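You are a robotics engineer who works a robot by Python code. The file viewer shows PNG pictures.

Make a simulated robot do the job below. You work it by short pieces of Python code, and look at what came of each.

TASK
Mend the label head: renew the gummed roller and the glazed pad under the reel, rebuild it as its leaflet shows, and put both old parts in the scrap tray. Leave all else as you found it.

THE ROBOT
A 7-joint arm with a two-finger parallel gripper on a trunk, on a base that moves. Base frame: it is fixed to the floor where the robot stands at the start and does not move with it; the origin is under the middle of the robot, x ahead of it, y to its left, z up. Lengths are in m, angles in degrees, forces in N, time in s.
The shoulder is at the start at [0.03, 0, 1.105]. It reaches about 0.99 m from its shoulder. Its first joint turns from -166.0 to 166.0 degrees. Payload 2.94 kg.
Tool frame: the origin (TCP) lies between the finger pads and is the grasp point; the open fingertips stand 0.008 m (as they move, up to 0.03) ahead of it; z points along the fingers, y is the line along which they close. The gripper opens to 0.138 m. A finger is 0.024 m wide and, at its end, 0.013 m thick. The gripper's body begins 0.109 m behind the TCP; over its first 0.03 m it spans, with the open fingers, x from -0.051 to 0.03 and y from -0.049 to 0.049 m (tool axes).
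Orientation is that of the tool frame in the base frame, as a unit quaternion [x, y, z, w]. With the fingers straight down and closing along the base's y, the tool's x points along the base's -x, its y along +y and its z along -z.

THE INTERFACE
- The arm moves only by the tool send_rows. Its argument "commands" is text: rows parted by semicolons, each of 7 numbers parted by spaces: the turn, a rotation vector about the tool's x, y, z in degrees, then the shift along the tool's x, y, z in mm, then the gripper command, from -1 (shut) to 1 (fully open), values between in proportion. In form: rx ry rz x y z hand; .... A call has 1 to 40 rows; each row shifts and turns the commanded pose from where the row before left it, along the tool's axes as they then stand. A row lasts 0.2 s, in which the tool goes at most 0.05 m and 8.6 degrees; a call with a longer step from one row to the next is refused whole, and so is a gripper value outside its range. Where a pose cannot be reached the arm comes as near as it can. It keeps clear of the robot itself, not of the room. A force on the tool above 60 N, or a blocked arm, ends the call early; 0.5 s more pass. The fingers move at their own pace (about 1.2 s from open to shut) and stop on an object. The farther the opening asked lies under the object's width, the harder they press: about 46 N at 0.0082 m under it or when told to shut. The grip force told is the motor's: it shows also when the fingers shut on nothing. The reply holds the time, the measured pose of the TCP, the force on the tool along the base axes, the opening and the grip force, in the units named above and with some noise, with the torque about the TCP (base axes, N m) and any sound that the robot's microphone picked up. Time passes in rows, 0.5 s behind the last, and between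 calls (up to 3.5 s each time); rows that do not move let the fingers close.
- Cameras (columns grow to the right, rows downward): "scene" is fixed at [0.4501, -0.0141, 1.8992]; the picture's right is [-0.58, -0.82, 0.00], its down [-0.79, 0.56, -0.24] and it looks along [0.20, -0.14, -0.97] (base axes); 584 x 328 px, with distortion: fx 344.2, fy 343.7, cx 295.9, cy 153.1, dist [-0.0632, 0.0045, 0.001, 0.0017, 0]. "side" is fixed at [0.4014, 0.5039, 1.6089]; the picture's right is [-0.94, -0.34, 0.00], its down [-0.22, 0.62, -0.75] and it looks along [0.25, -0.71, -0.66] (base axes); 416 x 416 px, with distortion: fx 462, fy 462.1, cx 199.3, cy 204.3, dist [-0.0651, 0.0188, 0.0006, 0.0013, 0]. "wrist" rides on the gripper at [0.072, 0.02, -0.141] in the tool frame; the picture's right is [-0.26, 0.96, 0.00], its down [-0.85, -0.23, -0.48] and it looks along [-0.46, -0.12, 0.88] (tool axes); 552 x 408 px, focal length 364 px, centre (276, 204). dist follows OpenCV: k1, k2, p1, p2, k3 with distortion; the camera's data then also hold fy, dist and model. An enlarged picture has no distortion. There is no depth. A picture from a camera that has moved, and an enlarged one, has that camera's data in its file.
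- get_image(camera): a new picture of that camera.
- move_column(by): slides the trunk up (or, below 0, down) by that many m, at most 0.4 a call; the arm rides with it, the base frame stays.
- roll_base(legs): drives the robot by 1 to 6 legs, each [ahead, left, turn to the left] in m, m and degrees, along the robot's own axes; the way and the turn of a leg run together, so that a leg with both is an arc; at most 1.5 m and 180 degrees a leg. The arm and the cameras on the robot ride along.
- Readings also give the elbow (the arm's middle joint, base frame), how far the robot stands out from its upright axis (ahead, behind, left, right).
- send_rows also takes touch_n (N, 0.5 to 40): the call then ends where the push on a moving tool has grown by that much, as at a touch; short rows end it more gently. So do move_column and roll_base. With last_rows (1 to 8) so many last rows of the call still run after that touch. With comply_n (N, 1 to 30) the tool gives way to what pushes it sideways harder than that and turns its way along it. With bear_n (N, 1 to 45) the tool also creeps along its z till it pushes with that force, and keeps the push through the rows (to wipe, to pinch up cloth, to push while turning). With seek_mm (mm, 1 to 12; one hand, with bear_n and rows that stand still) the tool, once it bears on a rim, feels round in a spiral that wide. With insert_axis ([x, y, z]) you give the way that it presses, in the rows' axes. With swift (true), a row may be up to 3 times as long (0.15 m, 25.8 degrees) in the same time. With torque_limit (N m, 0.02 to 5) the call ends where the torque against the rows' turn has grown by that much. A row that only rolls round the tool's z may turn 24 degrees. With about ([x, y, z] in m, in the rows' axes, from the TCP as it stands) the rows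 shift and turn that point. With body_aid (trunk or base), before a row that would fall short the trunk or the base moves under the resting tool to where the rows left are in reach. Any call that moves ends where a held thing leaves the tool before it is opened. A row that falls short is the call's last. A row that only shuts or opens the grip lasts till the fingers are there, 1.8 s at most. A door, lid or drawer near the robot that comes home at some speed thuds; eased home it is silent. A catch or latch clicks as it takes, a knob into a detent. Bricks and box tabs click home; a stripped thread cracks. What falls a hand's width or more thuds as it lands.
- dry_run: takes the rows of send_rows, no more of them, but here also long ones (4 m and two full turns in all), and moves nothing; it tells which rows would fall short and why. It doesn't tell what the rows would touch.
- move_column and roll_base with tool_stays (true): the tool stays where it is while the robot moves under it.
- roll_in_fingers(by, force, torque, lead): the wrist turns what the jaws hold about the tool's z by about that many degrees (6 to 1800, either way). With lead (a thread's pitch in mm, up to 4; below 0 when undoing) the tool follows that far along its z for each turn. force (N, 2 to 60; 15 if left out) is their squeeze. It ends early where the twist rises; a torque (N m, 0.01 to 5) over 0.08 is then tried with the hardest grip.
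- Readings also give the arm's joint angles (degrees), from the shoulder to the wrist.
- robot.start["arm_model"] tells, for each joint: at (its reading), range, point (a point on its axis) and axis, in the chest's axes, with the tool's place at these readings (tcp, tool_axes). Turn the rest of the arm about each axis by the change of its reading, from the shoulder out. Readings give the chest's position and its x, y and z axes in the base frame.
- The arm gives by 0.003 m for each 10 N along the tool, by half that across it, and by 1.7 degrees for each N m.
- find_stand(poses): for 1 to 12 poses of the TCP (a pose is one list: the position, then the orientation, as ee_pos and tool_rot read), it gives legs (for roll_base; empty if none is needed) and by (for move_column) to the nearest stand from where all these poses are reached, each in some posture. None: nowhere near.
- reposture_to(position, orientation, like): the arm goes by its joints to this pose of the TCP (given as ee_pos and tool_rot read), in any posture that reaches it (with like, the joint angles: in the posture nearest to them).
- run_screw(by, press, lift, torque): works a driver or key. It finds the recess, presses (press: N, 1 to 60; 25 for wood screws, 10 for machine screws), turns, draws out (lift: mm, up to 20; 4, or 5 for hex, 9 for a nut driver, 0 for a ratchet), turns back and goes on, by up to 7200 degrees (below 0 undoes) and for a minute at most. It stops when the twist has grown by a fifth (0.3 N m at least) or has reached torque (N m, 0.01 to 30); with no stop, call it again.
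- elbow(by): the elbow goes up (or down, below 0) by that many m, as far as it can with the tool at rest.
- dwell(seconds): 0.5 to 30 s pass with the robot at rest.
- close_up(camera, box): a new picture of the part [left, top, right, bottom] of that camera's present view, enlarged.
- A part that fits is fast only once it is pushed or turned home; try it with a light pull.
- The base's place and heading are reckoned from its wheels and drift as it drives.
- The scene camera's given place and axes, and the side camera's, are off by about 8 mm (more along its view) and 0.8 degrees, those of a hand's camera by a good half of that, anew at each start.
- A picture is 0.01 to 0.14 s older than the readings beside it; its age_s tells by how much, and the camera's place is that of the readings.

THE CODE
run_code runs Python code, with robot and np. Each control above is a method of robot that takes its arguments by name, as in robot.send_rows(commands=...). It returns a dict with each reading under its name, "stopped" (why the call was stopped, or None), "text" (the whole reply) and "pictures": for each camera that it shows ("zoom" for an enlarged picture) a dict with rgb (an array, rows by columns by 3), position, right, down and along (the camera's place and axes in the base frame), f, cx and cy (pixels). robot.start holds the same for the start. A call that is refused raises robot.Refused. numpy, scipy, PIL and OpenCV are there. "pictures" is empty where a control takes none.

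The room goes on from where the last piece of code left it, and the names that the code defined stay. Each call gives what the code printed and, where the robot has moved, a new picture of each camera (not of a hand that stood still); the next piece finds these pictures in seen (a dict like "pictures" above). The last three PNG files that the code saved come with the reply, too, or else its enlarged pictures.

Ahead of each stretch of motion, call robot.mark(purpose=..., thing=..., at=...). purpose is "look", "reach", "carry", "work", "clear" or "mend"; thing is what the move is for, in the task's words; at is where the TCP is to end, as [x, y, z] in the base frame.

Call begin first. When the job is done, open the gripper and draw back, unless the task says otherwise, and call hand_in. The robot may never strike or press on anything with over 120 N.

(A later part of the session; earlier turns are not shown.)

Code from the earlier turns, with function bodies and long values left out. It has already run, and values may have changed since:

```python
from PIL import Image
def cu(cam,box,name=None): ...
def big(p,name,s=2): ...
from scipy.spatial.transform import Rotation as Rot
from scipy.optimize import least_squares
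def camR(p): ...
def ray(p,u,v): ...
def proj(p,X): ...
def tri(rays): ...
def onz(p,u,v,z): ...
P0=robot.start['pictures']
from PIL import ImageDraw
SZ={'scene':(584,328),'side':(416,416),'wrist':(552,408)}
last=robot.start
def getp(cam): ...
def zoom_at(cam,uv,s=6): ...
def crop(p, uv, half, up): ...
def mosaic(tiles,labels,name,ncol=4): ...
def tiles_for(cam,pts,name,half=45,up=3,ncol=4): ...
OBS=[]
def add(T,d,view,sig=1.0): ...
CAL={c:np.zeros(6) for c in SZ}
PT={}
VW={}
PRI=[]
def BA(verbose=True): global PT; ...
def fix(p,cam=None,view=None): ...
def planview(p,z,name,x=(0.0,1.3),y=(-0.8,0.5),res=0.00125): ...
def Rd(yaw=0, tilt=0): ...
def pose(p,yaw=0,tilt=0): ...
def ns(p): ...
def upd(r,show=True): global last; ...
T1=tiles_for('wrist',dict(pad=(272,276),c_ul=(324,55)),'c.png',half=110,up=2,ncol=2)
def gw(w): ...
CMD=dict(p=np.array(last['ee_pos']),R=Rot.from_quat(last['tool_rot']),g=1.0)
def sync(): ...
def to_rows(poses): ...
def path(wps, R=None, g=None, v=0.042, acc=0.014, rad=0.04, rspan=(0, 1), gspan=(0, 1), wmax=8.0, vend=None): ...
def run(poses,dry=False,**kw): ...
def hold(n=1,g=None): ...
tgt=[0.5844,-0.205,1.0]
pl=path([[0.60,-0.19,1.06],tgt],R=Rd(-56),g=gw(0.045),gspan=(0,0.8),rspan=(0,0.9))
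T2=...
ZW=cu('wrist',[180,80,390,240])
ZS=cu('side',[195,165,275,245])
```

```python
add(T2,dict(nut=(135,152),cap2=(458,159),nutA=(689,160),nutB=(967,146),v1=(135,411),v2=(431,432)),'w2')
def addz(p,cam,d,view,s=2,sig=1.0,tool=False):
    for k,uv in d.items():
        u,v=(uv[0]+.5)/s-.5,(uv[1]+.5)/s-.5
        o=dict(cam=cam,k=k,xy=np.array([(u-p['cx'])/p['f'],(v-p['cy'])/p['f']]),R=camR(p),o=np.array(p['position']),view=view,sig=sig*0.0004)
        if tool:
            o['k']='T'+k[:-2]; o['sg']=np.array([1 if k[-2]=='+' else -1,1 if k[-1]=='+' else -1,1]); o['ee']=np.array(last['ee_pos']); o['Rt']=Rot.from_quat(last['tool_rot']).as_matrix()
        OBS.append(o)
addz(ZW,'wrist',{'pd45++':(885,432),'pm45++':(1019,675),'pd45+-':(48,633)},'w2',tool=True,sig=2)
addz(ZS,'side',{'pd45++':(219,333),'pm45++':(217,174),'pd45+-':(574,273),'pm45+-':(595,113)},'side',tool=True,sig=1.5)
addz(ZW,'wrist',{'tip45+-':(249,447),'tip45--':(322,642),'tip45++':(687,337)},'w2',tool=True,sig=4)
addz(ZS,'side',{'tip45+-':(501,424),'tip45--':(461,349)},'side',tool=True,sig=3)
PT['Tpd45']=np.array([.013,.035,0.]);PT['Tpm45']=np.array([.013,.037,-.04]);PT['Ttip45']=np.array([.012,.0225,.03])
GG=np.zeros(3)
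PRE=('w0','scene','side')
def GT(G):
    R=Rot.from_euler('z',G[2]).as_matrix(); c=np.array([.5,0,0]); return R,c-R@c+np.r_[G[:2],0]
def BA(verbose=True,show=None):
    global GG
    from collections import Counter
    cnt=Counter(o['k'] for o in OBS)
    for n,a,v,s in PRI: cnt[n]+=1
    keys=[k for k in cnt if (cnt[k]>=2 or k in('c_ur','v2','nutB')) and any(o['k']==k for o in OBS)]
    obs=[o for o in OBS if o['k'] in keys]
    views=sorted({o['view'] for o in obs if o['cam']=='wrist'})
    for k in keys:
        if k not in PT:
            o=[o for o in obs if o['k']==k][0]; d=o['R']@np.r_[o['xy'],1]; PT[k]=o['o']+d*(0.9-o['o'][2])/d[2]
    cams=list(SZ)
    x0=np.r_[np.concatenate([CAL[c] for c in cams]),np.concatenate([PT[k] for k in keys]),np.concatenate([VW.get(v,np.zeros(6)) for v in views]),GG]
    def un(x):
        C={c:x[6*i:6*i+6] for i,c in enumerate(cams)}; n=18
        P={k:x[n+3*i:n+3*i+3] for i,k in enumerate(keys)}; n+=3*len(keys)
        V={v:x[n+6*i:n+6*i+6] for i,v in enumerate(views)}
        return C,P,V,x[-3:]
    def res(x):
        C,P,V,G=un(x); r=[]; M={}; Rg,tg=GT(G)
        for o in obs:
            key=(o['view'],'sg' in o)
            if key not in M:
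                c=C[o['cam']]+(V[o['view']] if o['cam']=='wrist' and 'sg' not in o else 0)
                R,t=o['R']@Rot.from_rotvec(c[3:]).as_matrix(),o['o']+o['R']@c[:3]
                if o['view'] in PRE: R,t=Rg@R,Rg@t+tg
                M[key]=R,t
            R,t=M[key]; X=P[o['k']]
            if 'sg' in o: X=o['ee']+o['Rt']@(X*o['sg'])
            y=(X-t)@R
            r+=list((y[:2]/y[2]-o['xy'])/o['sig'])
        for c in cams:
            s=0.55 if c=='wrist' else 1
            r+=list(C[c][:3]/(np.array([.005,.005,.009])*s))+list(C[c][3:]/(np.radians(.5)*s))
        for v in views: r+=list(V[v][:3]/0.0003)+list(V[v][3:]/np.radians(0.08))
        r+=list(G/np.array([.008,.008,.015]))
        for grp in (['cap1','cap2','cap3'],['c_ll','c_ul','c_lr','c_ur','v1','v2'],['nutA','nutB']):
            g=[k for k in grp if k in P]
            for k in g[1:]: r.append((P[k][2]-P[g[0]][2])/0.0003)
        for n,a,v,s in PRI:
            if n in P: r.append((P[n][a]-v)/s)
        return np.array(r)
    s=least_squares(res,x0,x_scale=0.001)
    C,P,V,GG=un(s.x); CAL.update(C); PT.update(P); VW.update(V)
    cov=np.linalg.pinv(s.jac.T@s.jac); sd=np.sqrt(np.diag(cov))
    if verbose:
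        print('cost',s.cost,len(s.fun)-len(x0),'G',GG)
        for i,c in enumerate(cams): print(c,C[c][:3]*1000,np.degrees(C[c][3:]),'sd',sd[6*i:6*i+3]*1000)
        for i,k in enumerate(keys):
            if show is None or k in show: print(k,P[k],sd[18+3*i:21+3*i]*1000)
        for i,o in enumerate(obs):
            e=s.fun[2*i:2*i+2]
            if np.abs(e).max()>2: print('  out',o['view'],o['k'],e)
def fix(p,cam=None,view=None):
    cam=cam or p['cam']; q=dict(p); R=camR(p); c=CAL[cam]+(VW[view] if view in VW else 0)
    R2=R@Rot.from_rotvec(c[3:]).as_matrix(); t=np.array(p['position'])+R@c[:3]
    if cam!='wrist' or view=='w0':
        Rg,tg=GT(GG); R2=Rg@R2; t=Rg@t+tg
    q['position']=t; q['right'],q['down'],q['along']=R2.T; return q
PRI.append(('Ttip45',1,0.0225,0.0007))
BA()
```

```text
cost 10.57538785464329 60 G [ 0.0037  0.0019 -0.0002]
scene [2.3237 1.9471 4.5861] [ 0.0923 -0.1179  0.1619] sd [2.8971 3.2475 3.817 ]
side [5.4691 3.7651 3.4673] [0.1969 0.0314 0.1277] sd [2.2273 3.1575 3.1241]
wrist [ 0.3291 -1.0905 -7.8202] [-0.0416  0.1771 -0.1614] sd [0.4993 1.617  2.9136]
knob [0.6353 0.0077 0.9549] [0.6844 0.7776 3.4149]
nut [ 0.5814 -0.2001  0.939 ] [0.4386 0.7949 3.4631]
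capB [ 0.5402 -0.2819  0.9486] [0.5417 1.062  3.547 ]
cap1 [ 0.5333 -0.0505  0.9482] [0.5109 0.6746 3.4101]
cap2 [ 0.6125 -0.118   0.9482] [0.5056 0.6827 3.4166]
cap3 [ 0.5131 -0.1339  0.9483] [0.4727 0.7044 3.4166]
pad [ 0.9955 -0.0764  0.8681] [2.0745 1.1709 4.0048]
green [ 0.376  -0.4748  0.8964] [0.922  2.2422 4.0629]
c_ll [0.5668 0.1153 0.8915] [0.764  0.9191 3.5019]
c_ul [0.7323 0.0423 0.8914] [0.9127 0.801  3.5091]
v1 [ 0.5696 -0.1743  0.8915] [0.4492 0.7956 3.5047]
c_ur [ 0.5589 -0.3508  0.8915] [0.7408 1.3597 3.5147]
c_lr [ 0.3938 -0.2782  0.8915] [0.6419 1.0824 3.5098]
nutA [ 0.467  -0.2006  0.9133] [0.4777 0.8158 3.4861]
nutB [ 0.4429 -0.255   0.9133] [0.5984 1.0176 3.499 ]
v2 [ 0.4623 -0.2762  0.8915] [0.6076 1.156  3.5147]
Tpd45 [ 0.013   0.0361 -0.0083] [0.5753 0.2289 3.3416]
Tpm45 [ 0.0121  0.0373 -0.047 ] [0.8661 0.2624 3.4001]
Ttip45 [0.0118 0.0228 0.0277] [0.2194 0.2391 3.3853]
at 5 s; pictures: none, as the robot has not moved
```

```python
def circ(c,r,z,n=72,a0=0): 
    a=np.radians(a0)+np.linspace(0,2*np.pi,n+1); return np.c_[c[0]+r*np.cos(a),c[1]+r*np.sin(a),np.full(n+1,z)]
def overlay(p,curves,name,s=2,gamma=1.0):
    rgb=(255*(p['rgb']/255.)**gamma).astype(np.uint8)
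    im=Image.fromarray(rgb); im=im.resize((im.width*s,im.height*s),Image.BICUBIC); d=ImageDraw.Draw(im)
    cols=[(0,255,255),(255,0,255),(0,255,0),(255,255,0),(255,80,80),(120,120,255)]
    for i,cv in enumerate(curves):
        uv=(np.atleast_2d(proj(p,cv))+.5)*s-.5
        for u,v in uv: d.ellipse((u-1,v-1,u+1,v+1),fill=cols[i%6])
    im.save(name)
def px(uv,s=2): return ((uv[0]+.5)/s-.5,(uv[1]+.5)/s-.5)
def z_on(p,uv,c,r,s=2):
    # height at which the pixel's ray first meets the upright cylinder (c,r)
    o,d=ray(p,*px(uv,s)); e=o[:2]-c[:2]; a=d[:2]@d[:2]; b=2*e@d[:2]; cc=e@e-r*r
    t=(-b-np.sqrt(max(b*b-4*a*cc,0)))/(2*a); return o[2]+t*d[2]
Wf=fix(ZW,'wrist','w2'); Sf=fix(ZS,'side')
N=PT['nut']
for uv in [(453,245),(514,244),(568,271),(601,320),(602,378),(575,427),(525,455),(464,456),(409,430),(376,385),(374,327),(402,275)]:
    d=onz(Wf,*px(uv),N[2])-N; print('%.2f %.1f'%(np.hypot(*d[:2])*1000,np.degrees(np.arctan2(d[1],d[0]))%30),end=' | ')
print()
print('nut low edge',z_on(Sf,(368,614),N,.0128),'roller top',z_on(Sf,(365,652),N,.018),'roller bottom',z_on(Sf,(362,759),N,.018))
cs=[circ(N,.013,N[2]),circ(N,.013,N[2]-.010),circ(N,.018,N[2]-.015),circ(N,.018,.8935)]
overlay(Wf,cs,'a.png',gamma=.7); overlay(Sf,cs,'b.png',gamma=.7)
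```

```text
13.54 6.6 | 13.35 6.4 | 13.43 6.1 | 13.68 5.7 | 13.79 5.3 | 14.02 6.3 | 13.84 7.1 | 13.63 5.9 | 13.84 4.5 | 14.09 6.0 | 13.82 6.1 | 13.73 5.9 | 
nut low edge 0.9290402338483694 roller top 0.9232621169805834 roller bottom 0.8923621136005931
at 5 s; pictures: a.png, b.png
```

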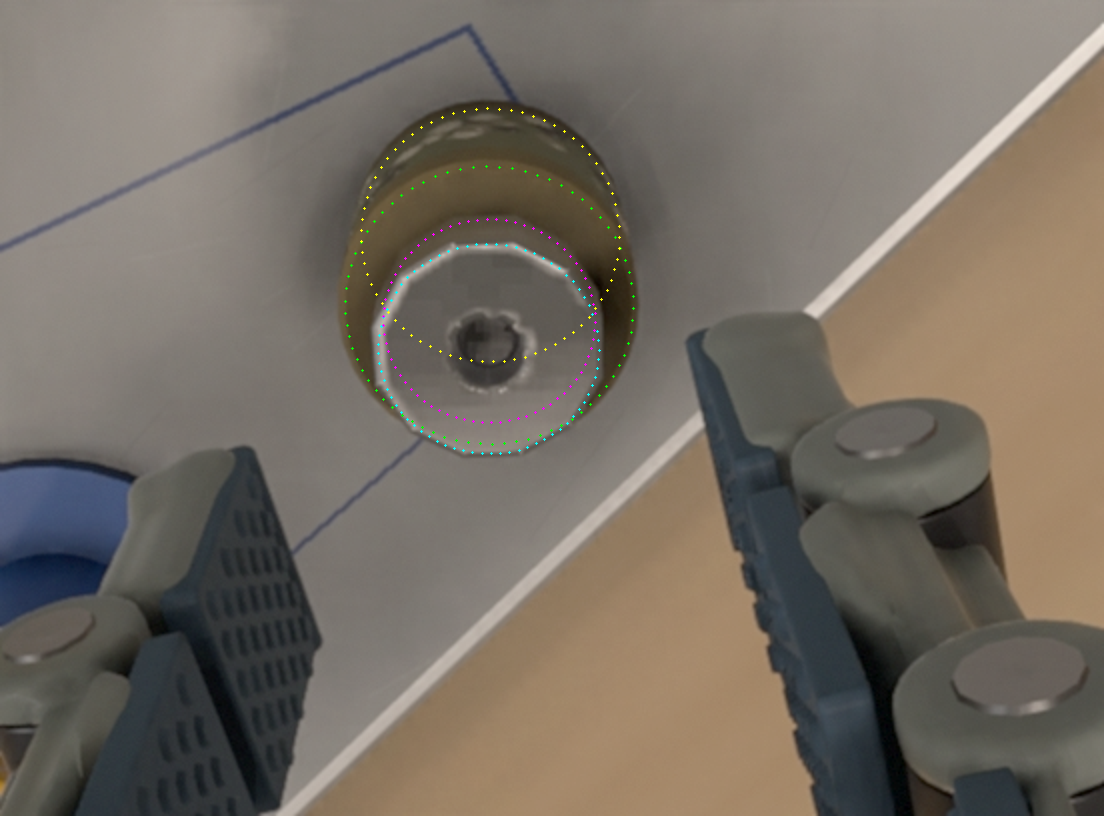

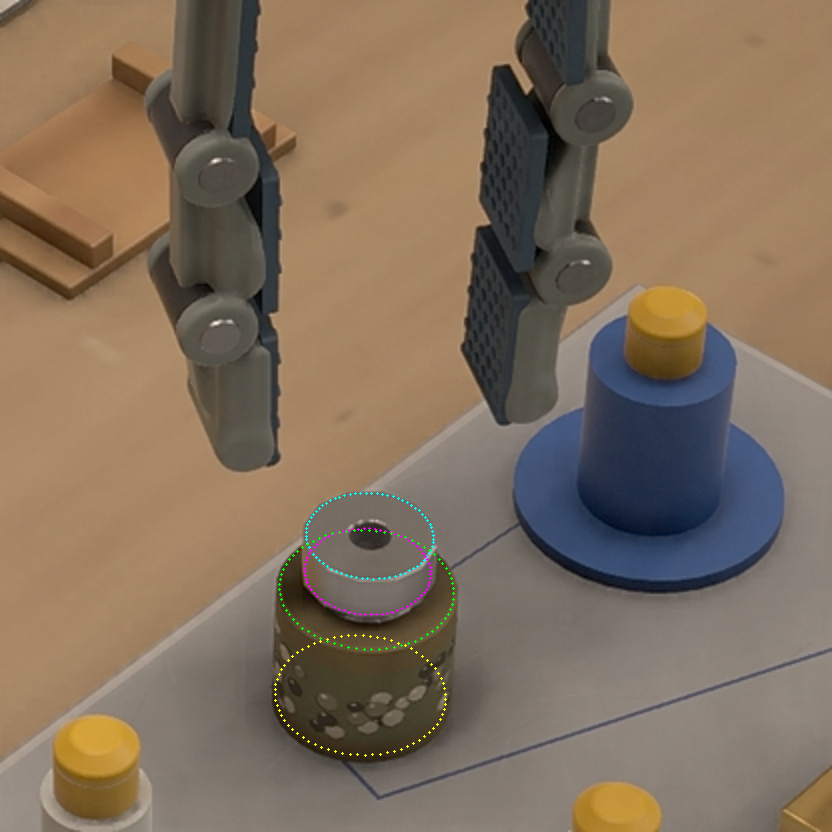

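```python
sync()
tgt=np.array([N[0],N[1],0.9565])
pl=path([[N[0],N[1],0.98],tgt],R=Rd(-69),g=gw(0.036),rspan=(0,0.6),gspan=(0,0.6),v=0.014,acc=0.007,rad=0.01)
robot.mark(purpose='reach',thing="roller's nut",at=list(tgt))
r=run(pl)
def views(wbox=[190,100,380,240],sbox=[200,185,270,255],gamma=.75):
    global ZW,ZS
    ZW=cu('wrist',wbox); ZS=cu('side',sbox)
    return fix(ZW,'wrist'),fix(ZS,'side')
Wf,Sf=views()
cs=[circ(N,.0138,N[2],12,6)]
overlay(Wf,cs,'a.png',gamma=.7); overlay(Sf,cs,'b.png',gamma=.7)
```

```text
t 6.3 p [ 0.5823 -0.2013  0.9564] yaw -69.1 z-axis [ 0.  0. -1.] w 0.0357 gf 0.0 F [0.1, 0.7, 0.4] T [0.01, -0.01, 0.02] stop None
   q [36.2, 11.8, -22.3, 124.1, 6.3, 45.2, 6.6] chest [0.3457, 0.1118, 1.1063] {"joints allow a turn about the tool's z of": [220.0, -190.0]}
   rows 5 err mm [ 0.8651 -1.1582 -0.1   ] deg [ 0.      0.     -0.0642]
at 6 s; pictures: scene, wrist, side, a.png, b.png
```

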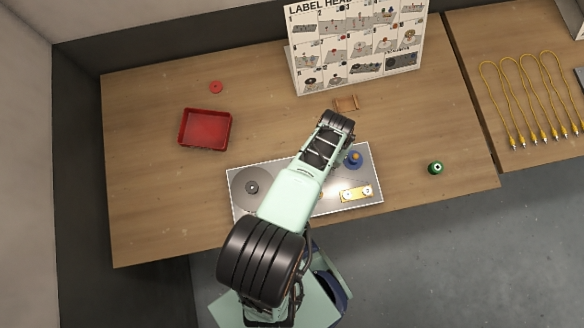

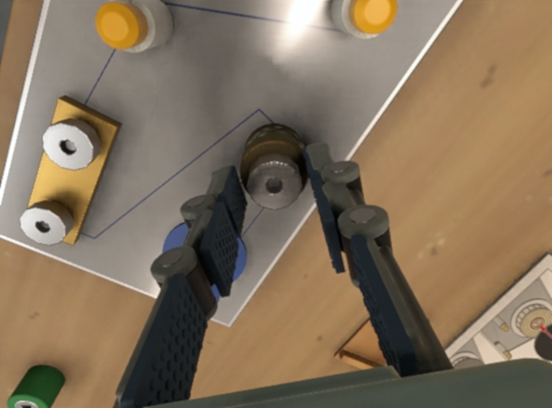

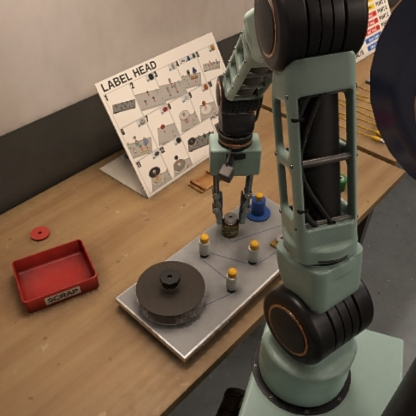

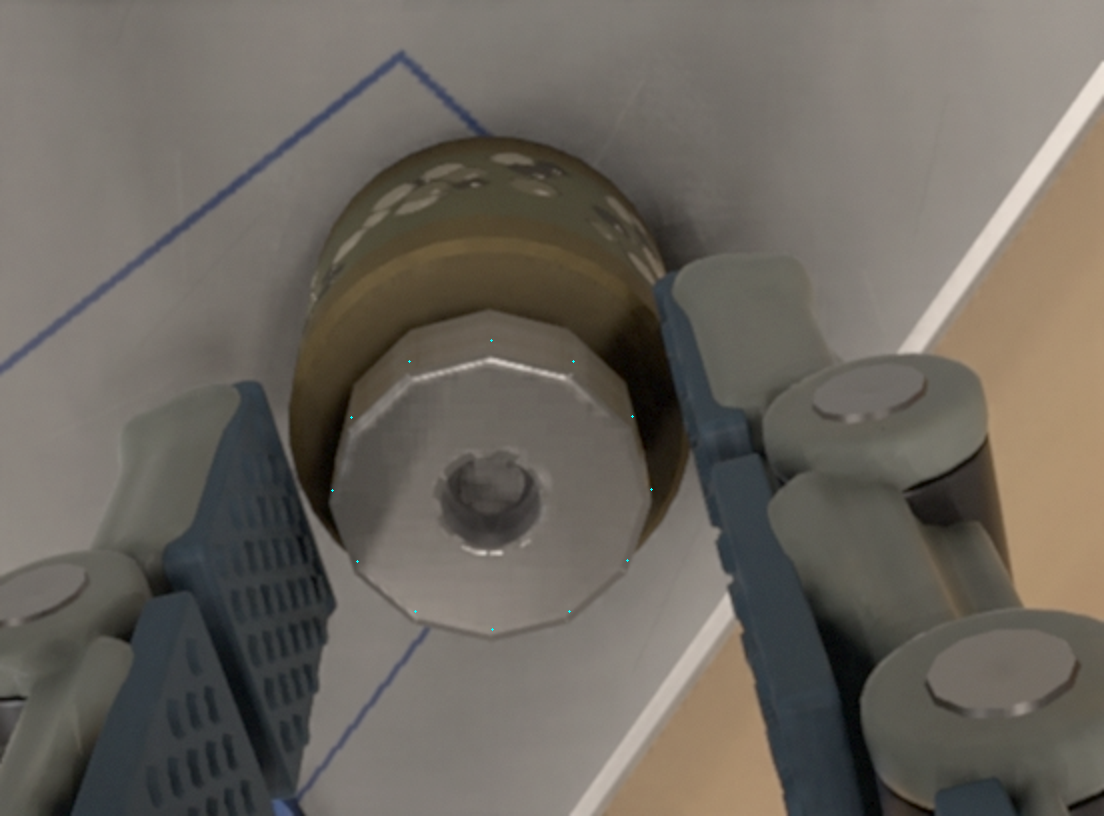

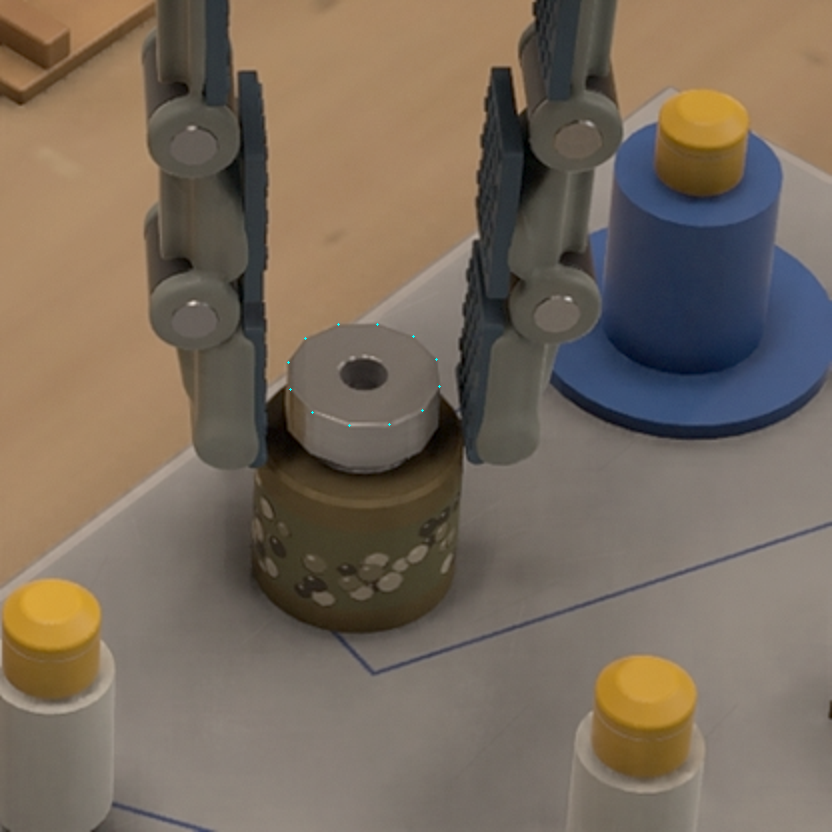

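```python
WP=seen['wrist']
addz(ZW,'wrist',{'pd36++':(868,391),'pm36++':(1002,671)},'w3',tool=True,sig=2)
addz(ZS,'side',{'pd36++':(194,319),'pm36++':(194,145),'pd36+-':(556,313),'pm36+-':(577,139)},'side',tool=True,sig=1.5)
addz(ZW,'wrist',{'tip36+-':(259,383),'tip36--':(337,605),'tip36++':(655,283)},'w3',tool=True,sig=4)
addz(ZW,'wrist',{'nut':(490,500),'v1':(402,54)},'w3')
for k in ('pd','pm','tip'): PT['T'+k+'36']=PT['T'+k+'45']-[0,.0045,0]
PRI.append(('Ttip36',1,0.018,0.0007))
T3=tiles_for('wrist',dict(cap2=(374,11),cap3=(114,26),nutA=(67,147),nutB=(43,227),v2=(93,237),c_ur=(229,324),green=(25,402)),'a.png',half=135,up=1,ncol=4)
```

```text
at 6 s; pictures: a.png
```

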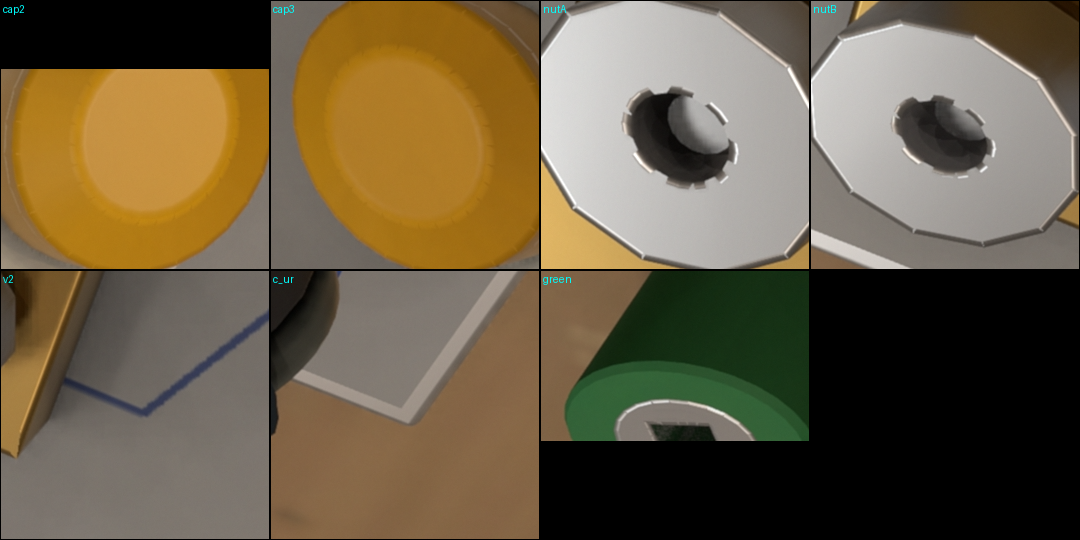

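```python
add(T3,dict(cap2=(155,128),cap3=(408,137),nutA=(680,138),nutB=(943,136),v2=(146,412),c_ur=(401,408)),'w3',sig=1.5)
BA()
print(VW)
def intool(X): return Rot.from_quat(last['tool_rot']).inv().apply(X-np.array(last['ee_pos']))*1000
print(intool(PT['nut']))
```

```text
cost 28.053182400966133 86 G [0.0022 0.0009 0.0007]
scene [1.7518 2.5572 2.3875] [ 0.1974 -0.1645  0.1437] sd [2.7133 3.0875 3.6379]
side [4.824  3.6825 0.7569] [ 0.145  -0.054   0.1393] sd [2.1479 3.0302 2.8124]
wrist [ 0.4701 -1.5427 -6.9822] [-0.1806  0.2522 -0.1531] sd [0.4415 1.5742 2.8875]
knob [0.6358 0.0077 0.9534] [0.5956 0.6895 3.3555]
nut [ 0.582  -0.2011  0.9373] [0.2982 0.6072 3.3672]
capB [ 0.5408 -0.2833  0.9467] [0.4521 0.8225 3.4529]
cap1 [ 0.5334 -0.051   0.9466] [0.4223 0.5783 3.3343]
cap2 [ 0.6132 -0.1186  0.9466] [0.3754 0.558  3.3447]
cap3 [ 0.5131 -0.1347  0.9469] [0.3396 0.5428 3.3346]
pad [ 0.9983 -0.0765  0.8657] [1.7181 1.087  3.8881]
green [ 0.3763 -0.4775  0.8938] [0.8377 1.9032 3.8946]
c_ll [0.567  0.1155 0.8894] [0.6816 0.832  3.3967]
c_ul [0.7335 0.0426 0.8893] [0.7349 0.713  3.4074]
v1 [ 0.5703 -0.1753  0.8894] [0.3009 0.5955 3.3997]
c_ur [ 0.5597 -0.3526  0.8894] [0.4771 1.0876 3.4043]
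c_lr [ 0.3938 -0.2796  0.8894] [0.5365 0.8433 3.4053]
nutA [ 0.4672 -0.2017  0.9114] [0.368  0.6207 3.3758]
nutB [ 0.443  -0.2563  0.9114] [0.4835 0.771  3.3876]
v2 [ 0.4625 -0.2777  0.8893] [0.4847 0.8637 3.409 ]
Tpd45 [ 0.0121  0.0363 -0.0065] [0.4784 0.201  3.3016]
Tpm45 [ 0.0118  0.0375 -0.0463] [0.7575 0.2303 3.3616]
Ttip45 [0.0117 0.0226 0.0276] [0.2121 0.2205 3.3368]
Tpd36 [ 0.0125  0.0313 -0.006 ] [0.7253 0.1913 3.5038]
Tpm36 [ 0.0116  0.0325 -0.0452] [0.9818 0.2248 3.5246]
Ttip36 [0.0118 0.0183 0.0284] [0.214  0.2126 3.3656]
  out w3 Ttip36 [ 2.3981 -0.3791]
{'w0': array([ 0.    ,  0.0001, -0.0002, -0.0011,  0.0001,  0.0003]), 'w1': array([-0.0001, -0.0001, -0.    ,  0.0007, -0.0002, -0.0007]), 'w2': array([-0.0002,  0.0001,  0.0003,  0.0002, -0.0006,  0.0009]), 'w3': array([ 0.0002, -0.0005, -0.0001,  0.001 ,  0.0005, -0.    ])}
[ 0.2779 -0.1747 19.0549]
at 6 s; pictures: none, as the robot has not moved
```

```python
N=PT['nut'].copy(); NUT_GRIP0=np.array(last['ee_pos'])
robot.mark(purpose='work',thing="roller's nut",at=list(NUT_GRIP0+[0,0,0.0015]))
r=upd(robot.roll_in_fingers(by=-360,force=20,torque=0.6,lead=-1.5)); print(r['text'])
Wf,Sf=views()
cs=[circ(N,.0138,N[2],12,6)]
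overlay(Wf,cs,'a.png',gamma=.7); overlay(Sf,cs,'b.png',gamma=.7)
```

```text
t 39.0 p [ 0.581  -0.2007  0.958 ] yaw -69.1 z-axis [ 0.0034  0.0049 -1.    ] w 0.0419 gf 0.0 F [0.2, 0.3, 0.0] T [-0.01, 0.0, 0.04] stop None
   q [34.2, 12.0, -24.8, 123.7, 7.4, 45.9, 5.4] chest [0.3456, 0.1118, 1.1063] {'mean force': [-0.02, 0.04, -0.11], 'fingers rolled': -360.0, 'strokes': 4}
t: 39.0
ee_pos: [0.581, -0.2007, 0.958]
tool_rot: [0.567, 0.824, 0.003, 0.0]
wrist_force: [0.2, 0.3, 0.0]
mean force: [-0.02, 0.04, -0.11]
wrist_torque: [-0.01, 0.0, 0.04]
width: 0.0419
grasp_force: 0.0
joint angles: [34.2, 12.0, -24.8, 123.7, 7.4, 45.9, 5.4]
elbow: [0.4557, 0.041, 1.4499]
trunk travel left (down, up): [-0.325, 0.129]
robot x, y, heading: [0.345, 0.1119, 0.3]
stands out: [0.291, 0.283, 0.283, 0.367]
chest position: [0.3456, 0.1118, 1.1063]
chest axes: [[1.0, 0.0008, 0.0], [-0.0008, 1.0, 0.0], [0.0, 0.0, 1.0]]
fingers rolled: -360.0
strokes: 4
at 39 s; pictures: scene, wrist, side, a.png, b.png
```

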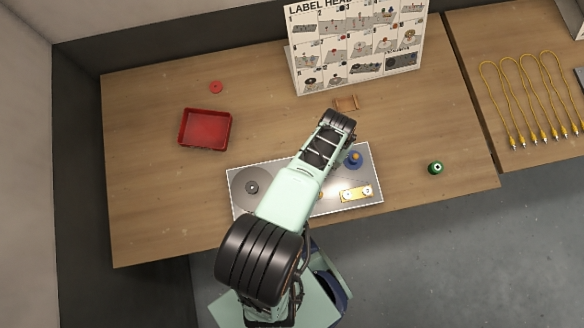

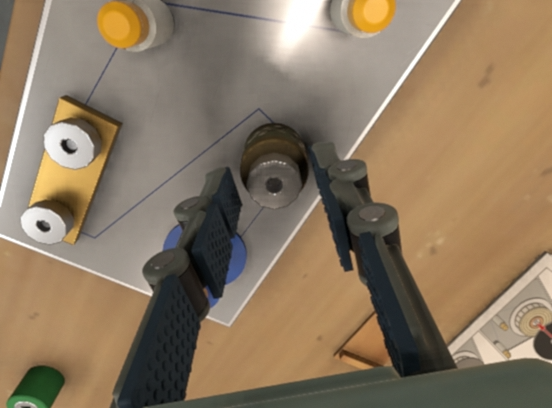

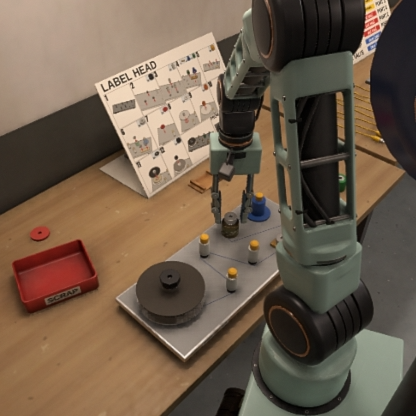

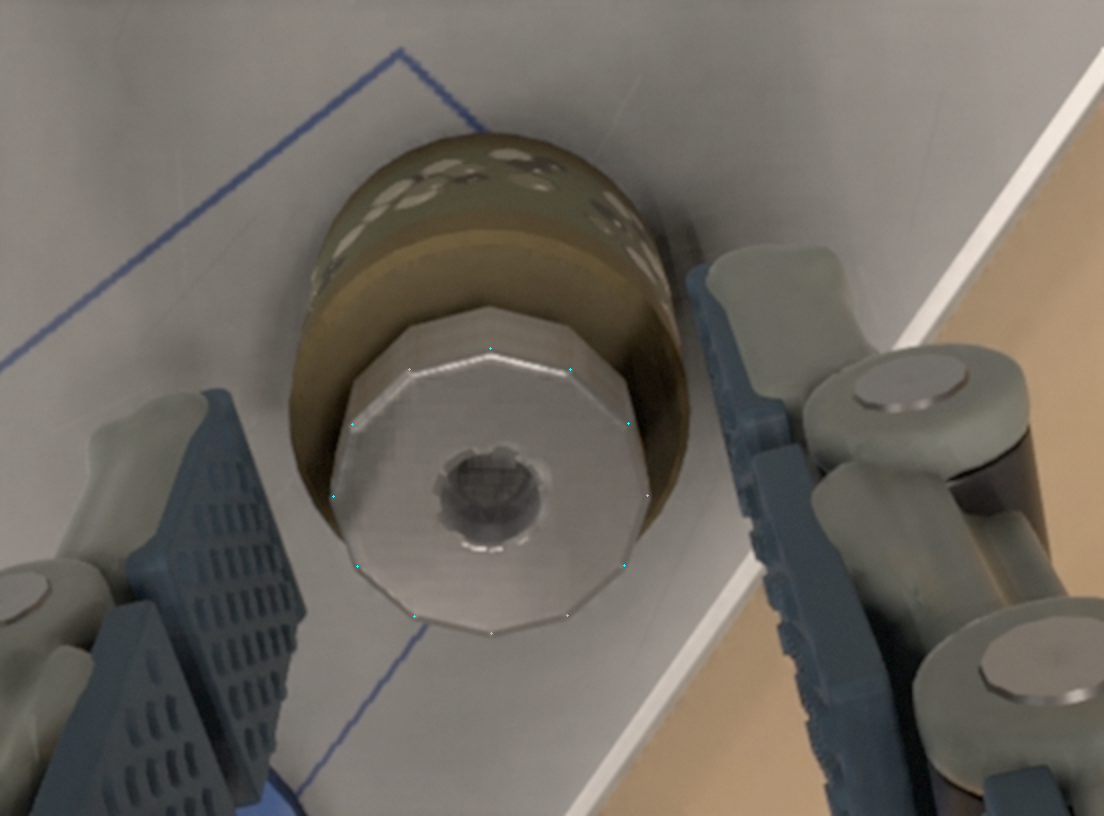

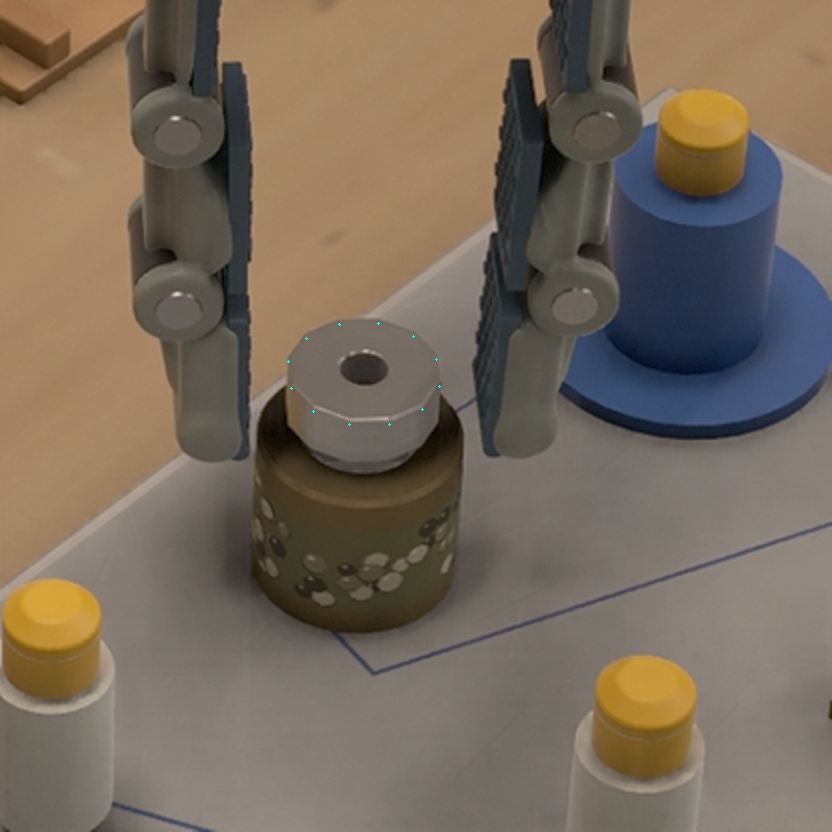

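```python
robot.mark(purpose='work',thing="roller's nut",at=list(NUT_GRIP0+[0,0,0.008]))
r=upd(robot.roll_in_fingers(by=-1800,force=20,torque=0.6,lead=-1.25)); print(r['text'][-300:])
Wf,Sf=views()
cs=[circ(N,.0138,N[2],12,6)]
overlay(Wf,cs,'a.png',gamma=.7); overlay(Sf,cs,'b.png',gamma=.7)
```

```text
t 107.7 p [ 0.5816 -0.2005  0.9605] yaw 101.8 z-axis [-0.0168  0.0111 -0.9998] w 0.0419 gf 0.0 F [0.9, 0.2, -0.7] T [-0.03, -0.03, 0.0] stop None
   q [52.3, 11.3, -4.3, 122.7, 0.5, 47.1, -158.5] chest [0.3456, 0.1118, 1.1063] {'mean force': [-0.07, -0.11, -0.19], 'fingers rolled': -1070.0, 'strokes': 7}
 [0.4393, 0.027, 1.4504]
trunk travel left (down, up): [-0.325, 0.129]
robot x, y, heading: [0.345, 0.1119, 0.3]
stands out: [0.292, 0.283, 0.283, 0.413]
chest position: [0.3456, 0.1118, 1.1063]
chest axes: [[1.0, 0.0008, 0.0], [-0.0008, 1.0, 0.0], [0.0, 0.0, 1.0]]
fingers rolled: -1070.0
strokes: 7
at 108 s; pictures: scene, wrist, side, a.png, b.png
```

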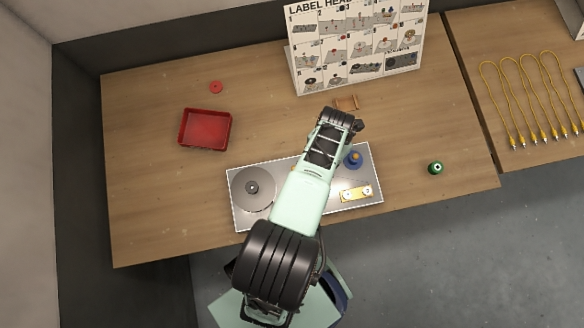

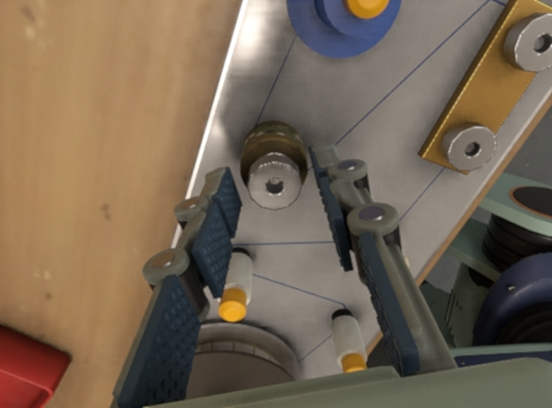

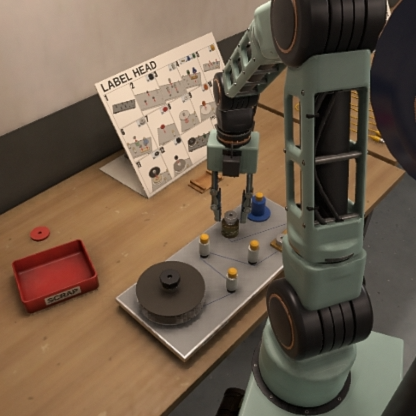

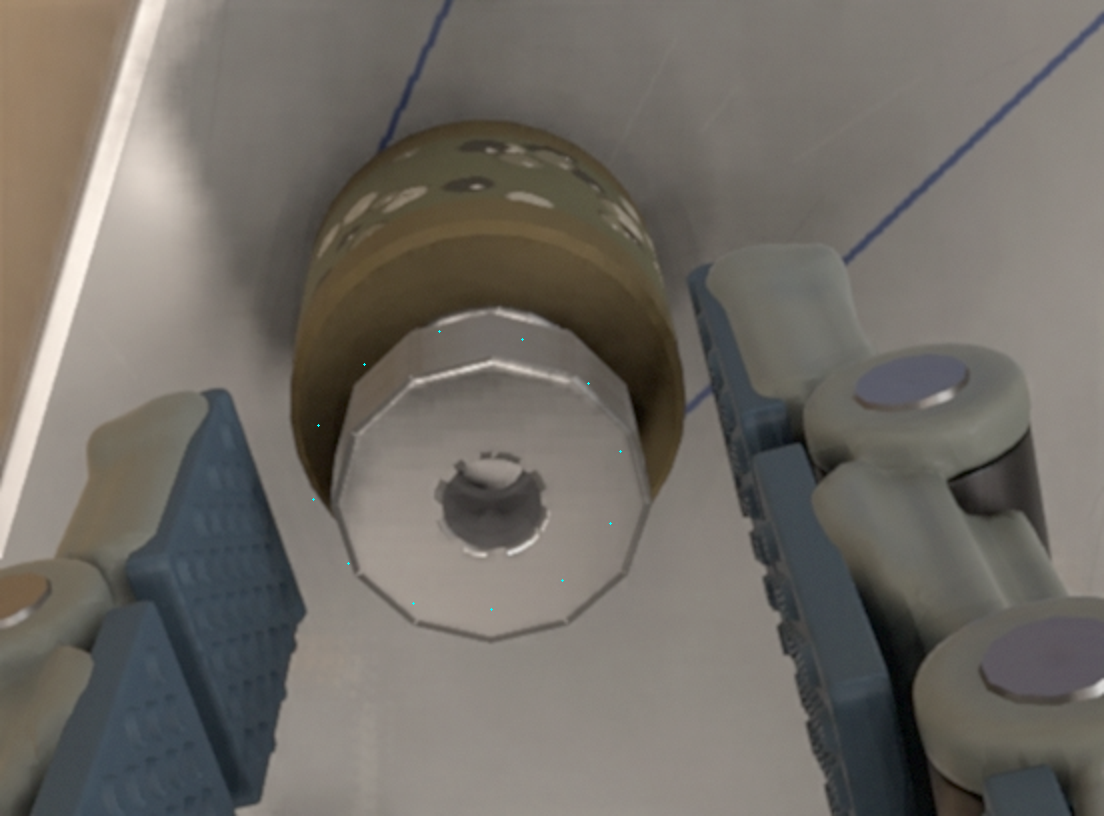

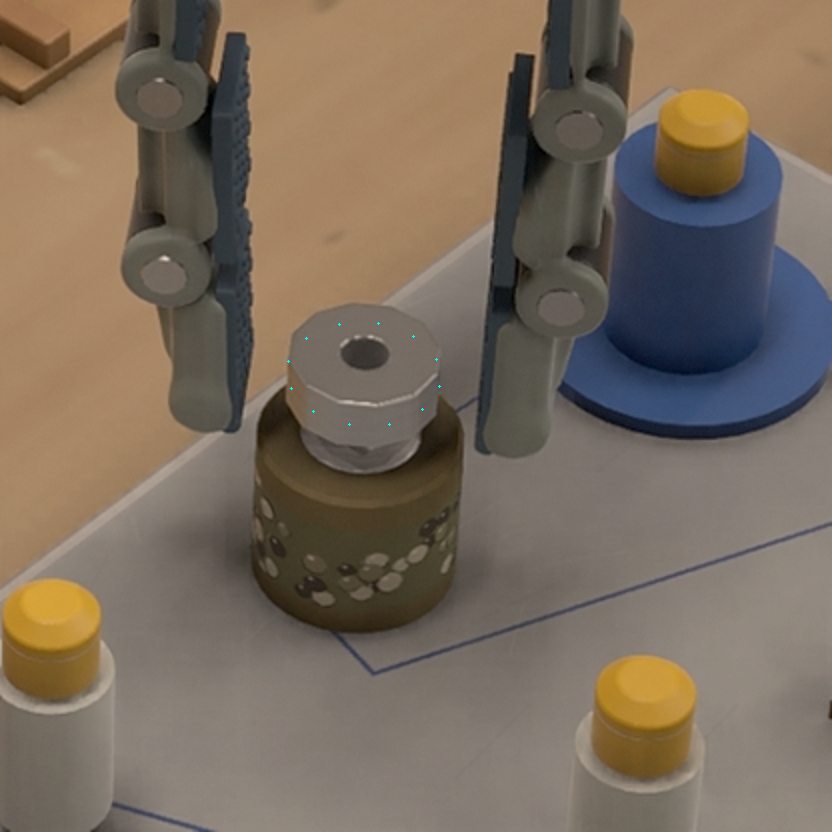

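```python
WP=seen['wrist']
def autotiles(names,name,half=135,up=1,cam='wrist'):
    base=WP if cam=='wrist' else P0[cam]
    pts={k:proj(fix(base,cam),PT[k]) for k in names}
    pts={k:v for k,v in pts.items() if 0<v[0]<SZ[cam][0] and 0<v[1]<SZ[cam][1]}
    return tiles_for(cam,pts,name,half=half,up=up)
T4=autotiles(['cap1','cap2','cap3','capB','nutA','nutB','v1','v2','c_ur','c_ul','knob'],'a.png')
```

```text
at 108 s; pictures: a.png
```

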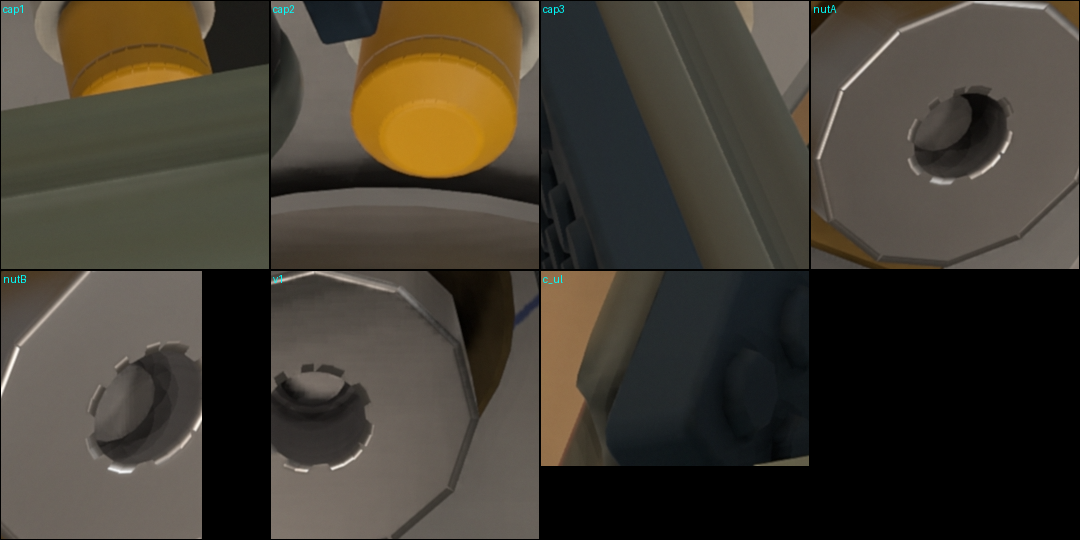

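```python
add(T4,dict(cap2=(432,138),nutA=(961,135),nutB=(147,407)),'w4',sig=1.5)
addz(ZW,'wrist',{'nut2':(492,505)},'w4'); addz(ZS,'side',{'nut2':(365,353)},'side')
addz(ZW,'wrist',{'pd42++':(911,381)},'w4',tool=True,sig=2)
addz(ZS,'side',{'pd42-+':(561,307),'pd42--':(163,274)},'side',tool=True,sig=2)
PT['Tpd42']=PT['Tpd45']-[0,.0015,0]; PT['nut2']=PT['nut']+[0,0,.005]
BA()
print(VW['w4'], intool(PT['nut2']))
```

```text
cost 42.92593597862812 96 G [0.002  0.001  0.0013]
scene [2.1162 3.5107 1.097 ] [ 0.2386 -0.1888  0.1504] sd [2.6681 2.9946 3.5289]
side [ 5.2881  1.8416 -0.6826] [ 0.0626 -0.0697  0.1403] sd [2.0025 2.9905 2.6877]
wrist [-0.2408 -1.5833 -8.2734] [-0.19    0.4113 -0.1048] sd [0.2817 1.5566 2.813 ]
knob [0.6352 0.0083 0.9547] [0.5048 0.5345 3.254 ]
nut [ 0.5815 -0.2006  0.9383] [0.2021 0.2798 3.273 ]
capB [ 0.5403 -0.2829  0.9474] [0.4155 0.5242 3.3559]
cap1 [ 0.5327 -0.0505  0.9477] [0.3795 0.4112 3.2368]
cap2 [ 0.6125 -0.118   0.9478] [0.2504 0.2951 3.2437]
cap3 [ 0.5125 -0.1342  0.9479] [0.2947 0.3022 3.2381]
pad [ 0.9983 -0.0758  0.8663] [1.4905 0.914  3.7666]
green [ 0.3759 -0.4773  0.8943] [0.8035 1.6431 3.7683]
c_ll [0.5664 0.1161 0.8903] [0.6355 0.7612 3.289 ]
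c_ul [0.733  0.0432 0.8902] [0.5887 0.597  3.3001]
v1 [ 0.5699 -0.1747  0.8902] [0.2176 0.2629 3.2903]
c_ur [ 0.5594 -0.3522  0.8903] [0.4069 0.7414 3.2989]
c_lr [ 0.3933 -0.2791  0.8903] [0.5112 0.5866 3.2983]
nutA [ 0.4666 -0.2013  0.9121] [0.3459 0.3244 3.2618]
nutB [ 0.4425 -0.256   0.9121] [0.442  0.408  3.2686]
v2 [ 0.4622 -0.2772  0.8902] [0.4421 0.5331 3.3009]
Tpd45 [ 0.0129  0.0363 -0.0079] [0.3594 0.1912 3.2591]
Tpm45 [ 0.0125  0.0374 -0.0475] [0.6922 0.2212 3.3075]
Ttip45 [0.0118 0.0228 0.0278] [0.2011 0.1937 3.2891]
Tpd36 [ 0.0131  0.0312 -0.0069] [0.6044 0.1844 3.4247]
Tpm36 [ 0.0123  0.0323 -0.0463] [0.9022 0.2192 3.4482]
Ttip36 [0.0119 0.0185 0.0286] [0.2057 0.1924 3.3104]
nut2 [ 0.5814 -0.2007  0.9433] [0.2095 0.3044 3.2797]
Tpd42 [ 0.0157  0.0356 -0.0117] [0.6713 0.2096 3.41  ]
  out w3 Ttip36 [2.0008 0.0252]
  out w3 Ttip36 [ 3.0027 -0.4805]
[-0.0007  0.0003 -0.0002 -0.001  -0.0034  0.002 ] [ 0.3664  0.0007 17.2167]
at 108 s; pictures: none, as the robot has not moved
```

```python
AX_R=np.array([0.5815,-0.2006])
def yaw_of(R): M=R.as_matrix(); return np.degrees(np.arctan2(-M[0,1],M[1,1]))
def roll_rows(deg,dz=0.0,g=None,step=23.5,start=None):
    # deg: about tool z (clockwise from above is +); dz in m upward
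    p,R,g0=start or (CMD['p'],CMD['R'],CMD['g']); g=g0 if g is None else g
    n=1
    while True:
        k=np.arange(n); st=np.minimum(step,np.minimum(12*(k+1),12*(n-k)))
        if st.sum()>=abs(deg): break
        n+=1
    us=np.cumsum(st)/st.sum(); z=R.as_matrix()[:,2]
    return [(p-z*dz*u,R*Rot.from_euler('z',deg*u,degrees=True),g) for u in us]
sync(); CMD['g']=gw(0.042)
p1=np.r_[AX_R,0.9615]
pl=[(p1,Rd(101.8-7),gw(0.038))]
pl+=roll_rows(293,start=pl[-1])
run(pl,dry=True)
robot.mark(purpose='work',thing="roller's nut",at=list(p1))
r=run(pl)
```

```text
every row is in reach
t 111.2 p [ 0.5815 -0.2016  0.9622] yaw 161.8 z-axis [ 0.0059 -0.0009 -1.    ] w 0.0374 gf 0.1 F [-1.1, 0.8, -0.6] T [-0.06, -0.03, -0.01] stop None
   q [13.3, 14.8, -48.3, 123.7, 15.3, 47.1, 127.2] chest [0.3455, 0.1119, 1.1063] {"joints allow a turn about the tool's z of": [90.0, -310.0]}
   rows 15 err mm [ 0.  -1.   0.7] deg [-0.0544 -0.3396  0.0104]
at 111 s; pictures: scene, wrist, side
```

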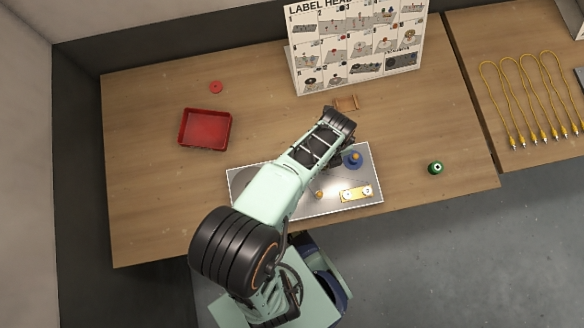

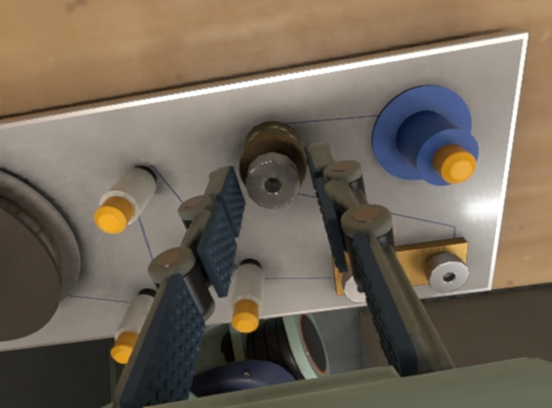

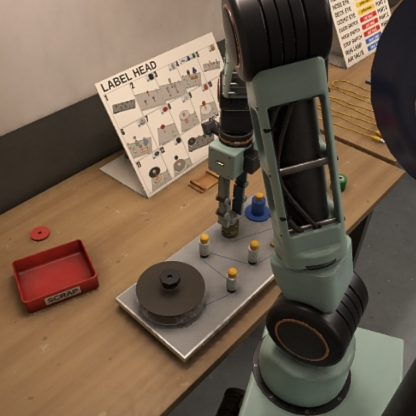

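```python
WP=seen['wrist']
T5=autotiles(['nut2','cap2','cap3','capB','nutB','c_ur','c_lr','cap1'],'a.png')
```

```text
at 111 s; pictures: a.png
```

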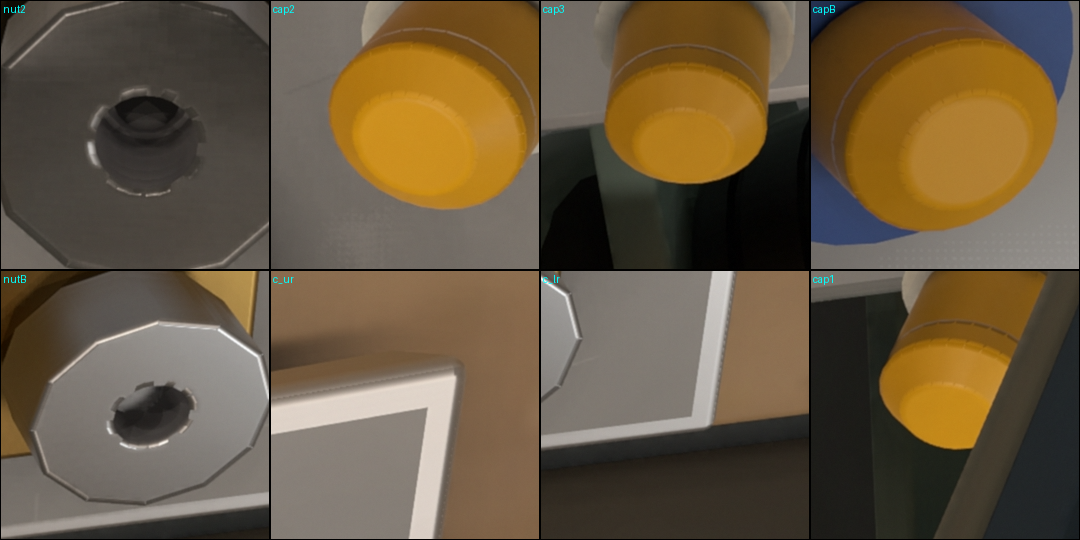

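```python
add(T5,dict(nut2=(147,143),cap2=(414,145),cap3=(684,143),capB=(968,151),nutB=(151,415),c_ur=(427,408),c_lr=(692,416)),'w5',sig=1.5)
import inspect
_src=None
BA(show=['nut','nut2','knob','pad','green','Ttip36'])
for v in VW: print(v,VW[v][:3]*1000,np.degrees(VW[v][3:]))
def cam_in_tool():
    # calibrated wrist camera pose in the tool frame
    return Rct@Rot.from_rotvec(CAL['wrist'][3:]).as_matrix(), tct+Rct@CAL['wrist'][:3]
rs=[];ts=[]
Rt=Rot.from_quat(last['tool_rot']); 
print(Rt.inv().as_matrix()@camR(WP), Rt.inv().apply(WP['position']-np.array(last['ee_pos'])))
Rt=Rot.from_quat(robot.start['tool_rot']); 
print(Rt.inv().as_matrix()@camR(P0['wrist']), Rt.inv().apply(P0['wrist']['position']-np.array(robot.start['ee_pos'])))
```

```text
cost 51.97466764143809 110 G [0.0022 0.0012 0.0008]
scene [2.401  3.0938 1.6474] [ 0.2209 -0.1813  0.1671] sd [2.5169 2.8494 3.4047]
side [5.0461 2.1096 0.3717] [ 0.1156 -0.0347  0.1433] sd [1.9654 2.9246 2.5812]
wrist [-0.0608 -1.4446 -8.3487] [-0.203   0.3353 -0.1112] sd [0.2261 1.5247 2.7908]
knob [0.6352 0.0079 0.9553] [0.4869 0.4888 3.2251]
nut [ 0.5814 -0.2007  0.939 ] [0.175  0.2408 3.2322]
pad [ 0.9975 -0.0763  0.8673] [1.3844 0.8876 3.6772]
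green [ 0.3758 -0.4767  0.8955] [0.7606 1.4338 3.6369]
Ttip36 [0.0119 0.0185 0.0282] [0.204  0.1895 3.2546]
nut2 [ 0.5813 -0.2008  0.9439] [0.1786 0.2202 3.2262]
  out side Tpd36 [-2.055   0.0197]
  out w3 Ttip36 [2.1691 0.0322]
  out w3 Ttip36 [2.0103 0.5162]
  out w3 Ttip36 [ 3.3332 -0.5229]
w0 [ 0.0134  0.1723 -0.2495] [-0.0739 -0.0119  0.0048]
w1 [-0.093  -0.1256 -0.0463] [ 0.0568 -0.0297 -0.0356]
w2 [-0.3468  0.0644  0.3539] [ 0.0061 -0.0457 -0.0057]
w3 [-0.073  -0.4133  0.0022] [ 0.0328  0.0109 -0.0501]
w4 [-0.6748  0.3142 -0.5192] [-0.0593 -0.145   0.1289]
w5 [-0.3915 -0.3057  0.5516] [ 0.08   -0.127  -0.0121]
[[-0.2633 -0.8472 -0.4615]
 [ 0.9647 -0.2326 -0.1235]
 [-0.0027 -0.4777  0.8785]] [ 0.0719  0.0201 -0.1429]
[[-0.2635 -0.8476 -0.4606]
 [ 0.9647 -0.2317 -0.1255]
 [-0.0004 -0.4774  0.8787]] [ 0.0732  0.0195 -0.1413]
at 111 s; pictures: none, as the robot has not moved
```

```python
for i in range(2):
    r=upd(robot.dwell(seconds=0.5))
    p=robot.get_image(camera='wrist')['pictures']['wrist']
    Rt=Rot.from_quat(last['tool_rot']); print(p['position'],p['along'],Rt.inv().apply(p['position']-np.array(last['ee_pos'])),WP['position'],WP['along'])
```

```text
t 111.7 p [ 0.5819 -0.2016  0.9621] yaw 162.1 z-axis [ 0. -0. -1.] w 0.0374 gf 0.0 F [0.9, -1.5, 0.0] T [-0.02, 0.01, -0.01] stop None
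   q [13.4, 14.9, -48.2, 123.5, 15.3, 47.3, 127.1] chest [0.3457, 0.1118, 1.1063] {'mean force': [0.09, 0.4, -0.02]}
[ 0.6448 -0.2435  1.1034] [-0.3975  0.2596 -0.8802] [ 0.0727  0.0205 -0.1413] [ 0.6427 -0.243   1.1055] [-0.3947  0.2605 -0.8811]
t 112.2 p [ 0.5819 -0.2016  0.9621] yaw 162.1 z-axis [ 0. -0. -1.] w 0.0374 gf 0.1 F [0.3, 0.5, -0.1] T [-0.01, -0.02, -0.01] stop None
   q [13.4, 14.9, -48.2, 123.5, 15.3, 47.3, 127.0] chest [0.3456, 0.1118, 1.1063] {'mean force': [-0.16, -0.17, -0.35]}
[ 0.6448 -0.2435  1.1034] [-0.3976  0.2593 -0.8802] [ 0.0727  0.0205 -0.1413] [ 0.6427 -0.243   1.1055] [-0.3947  0.2605 -0.8811]
at 112 s; pictures: scene, wrist, side
```

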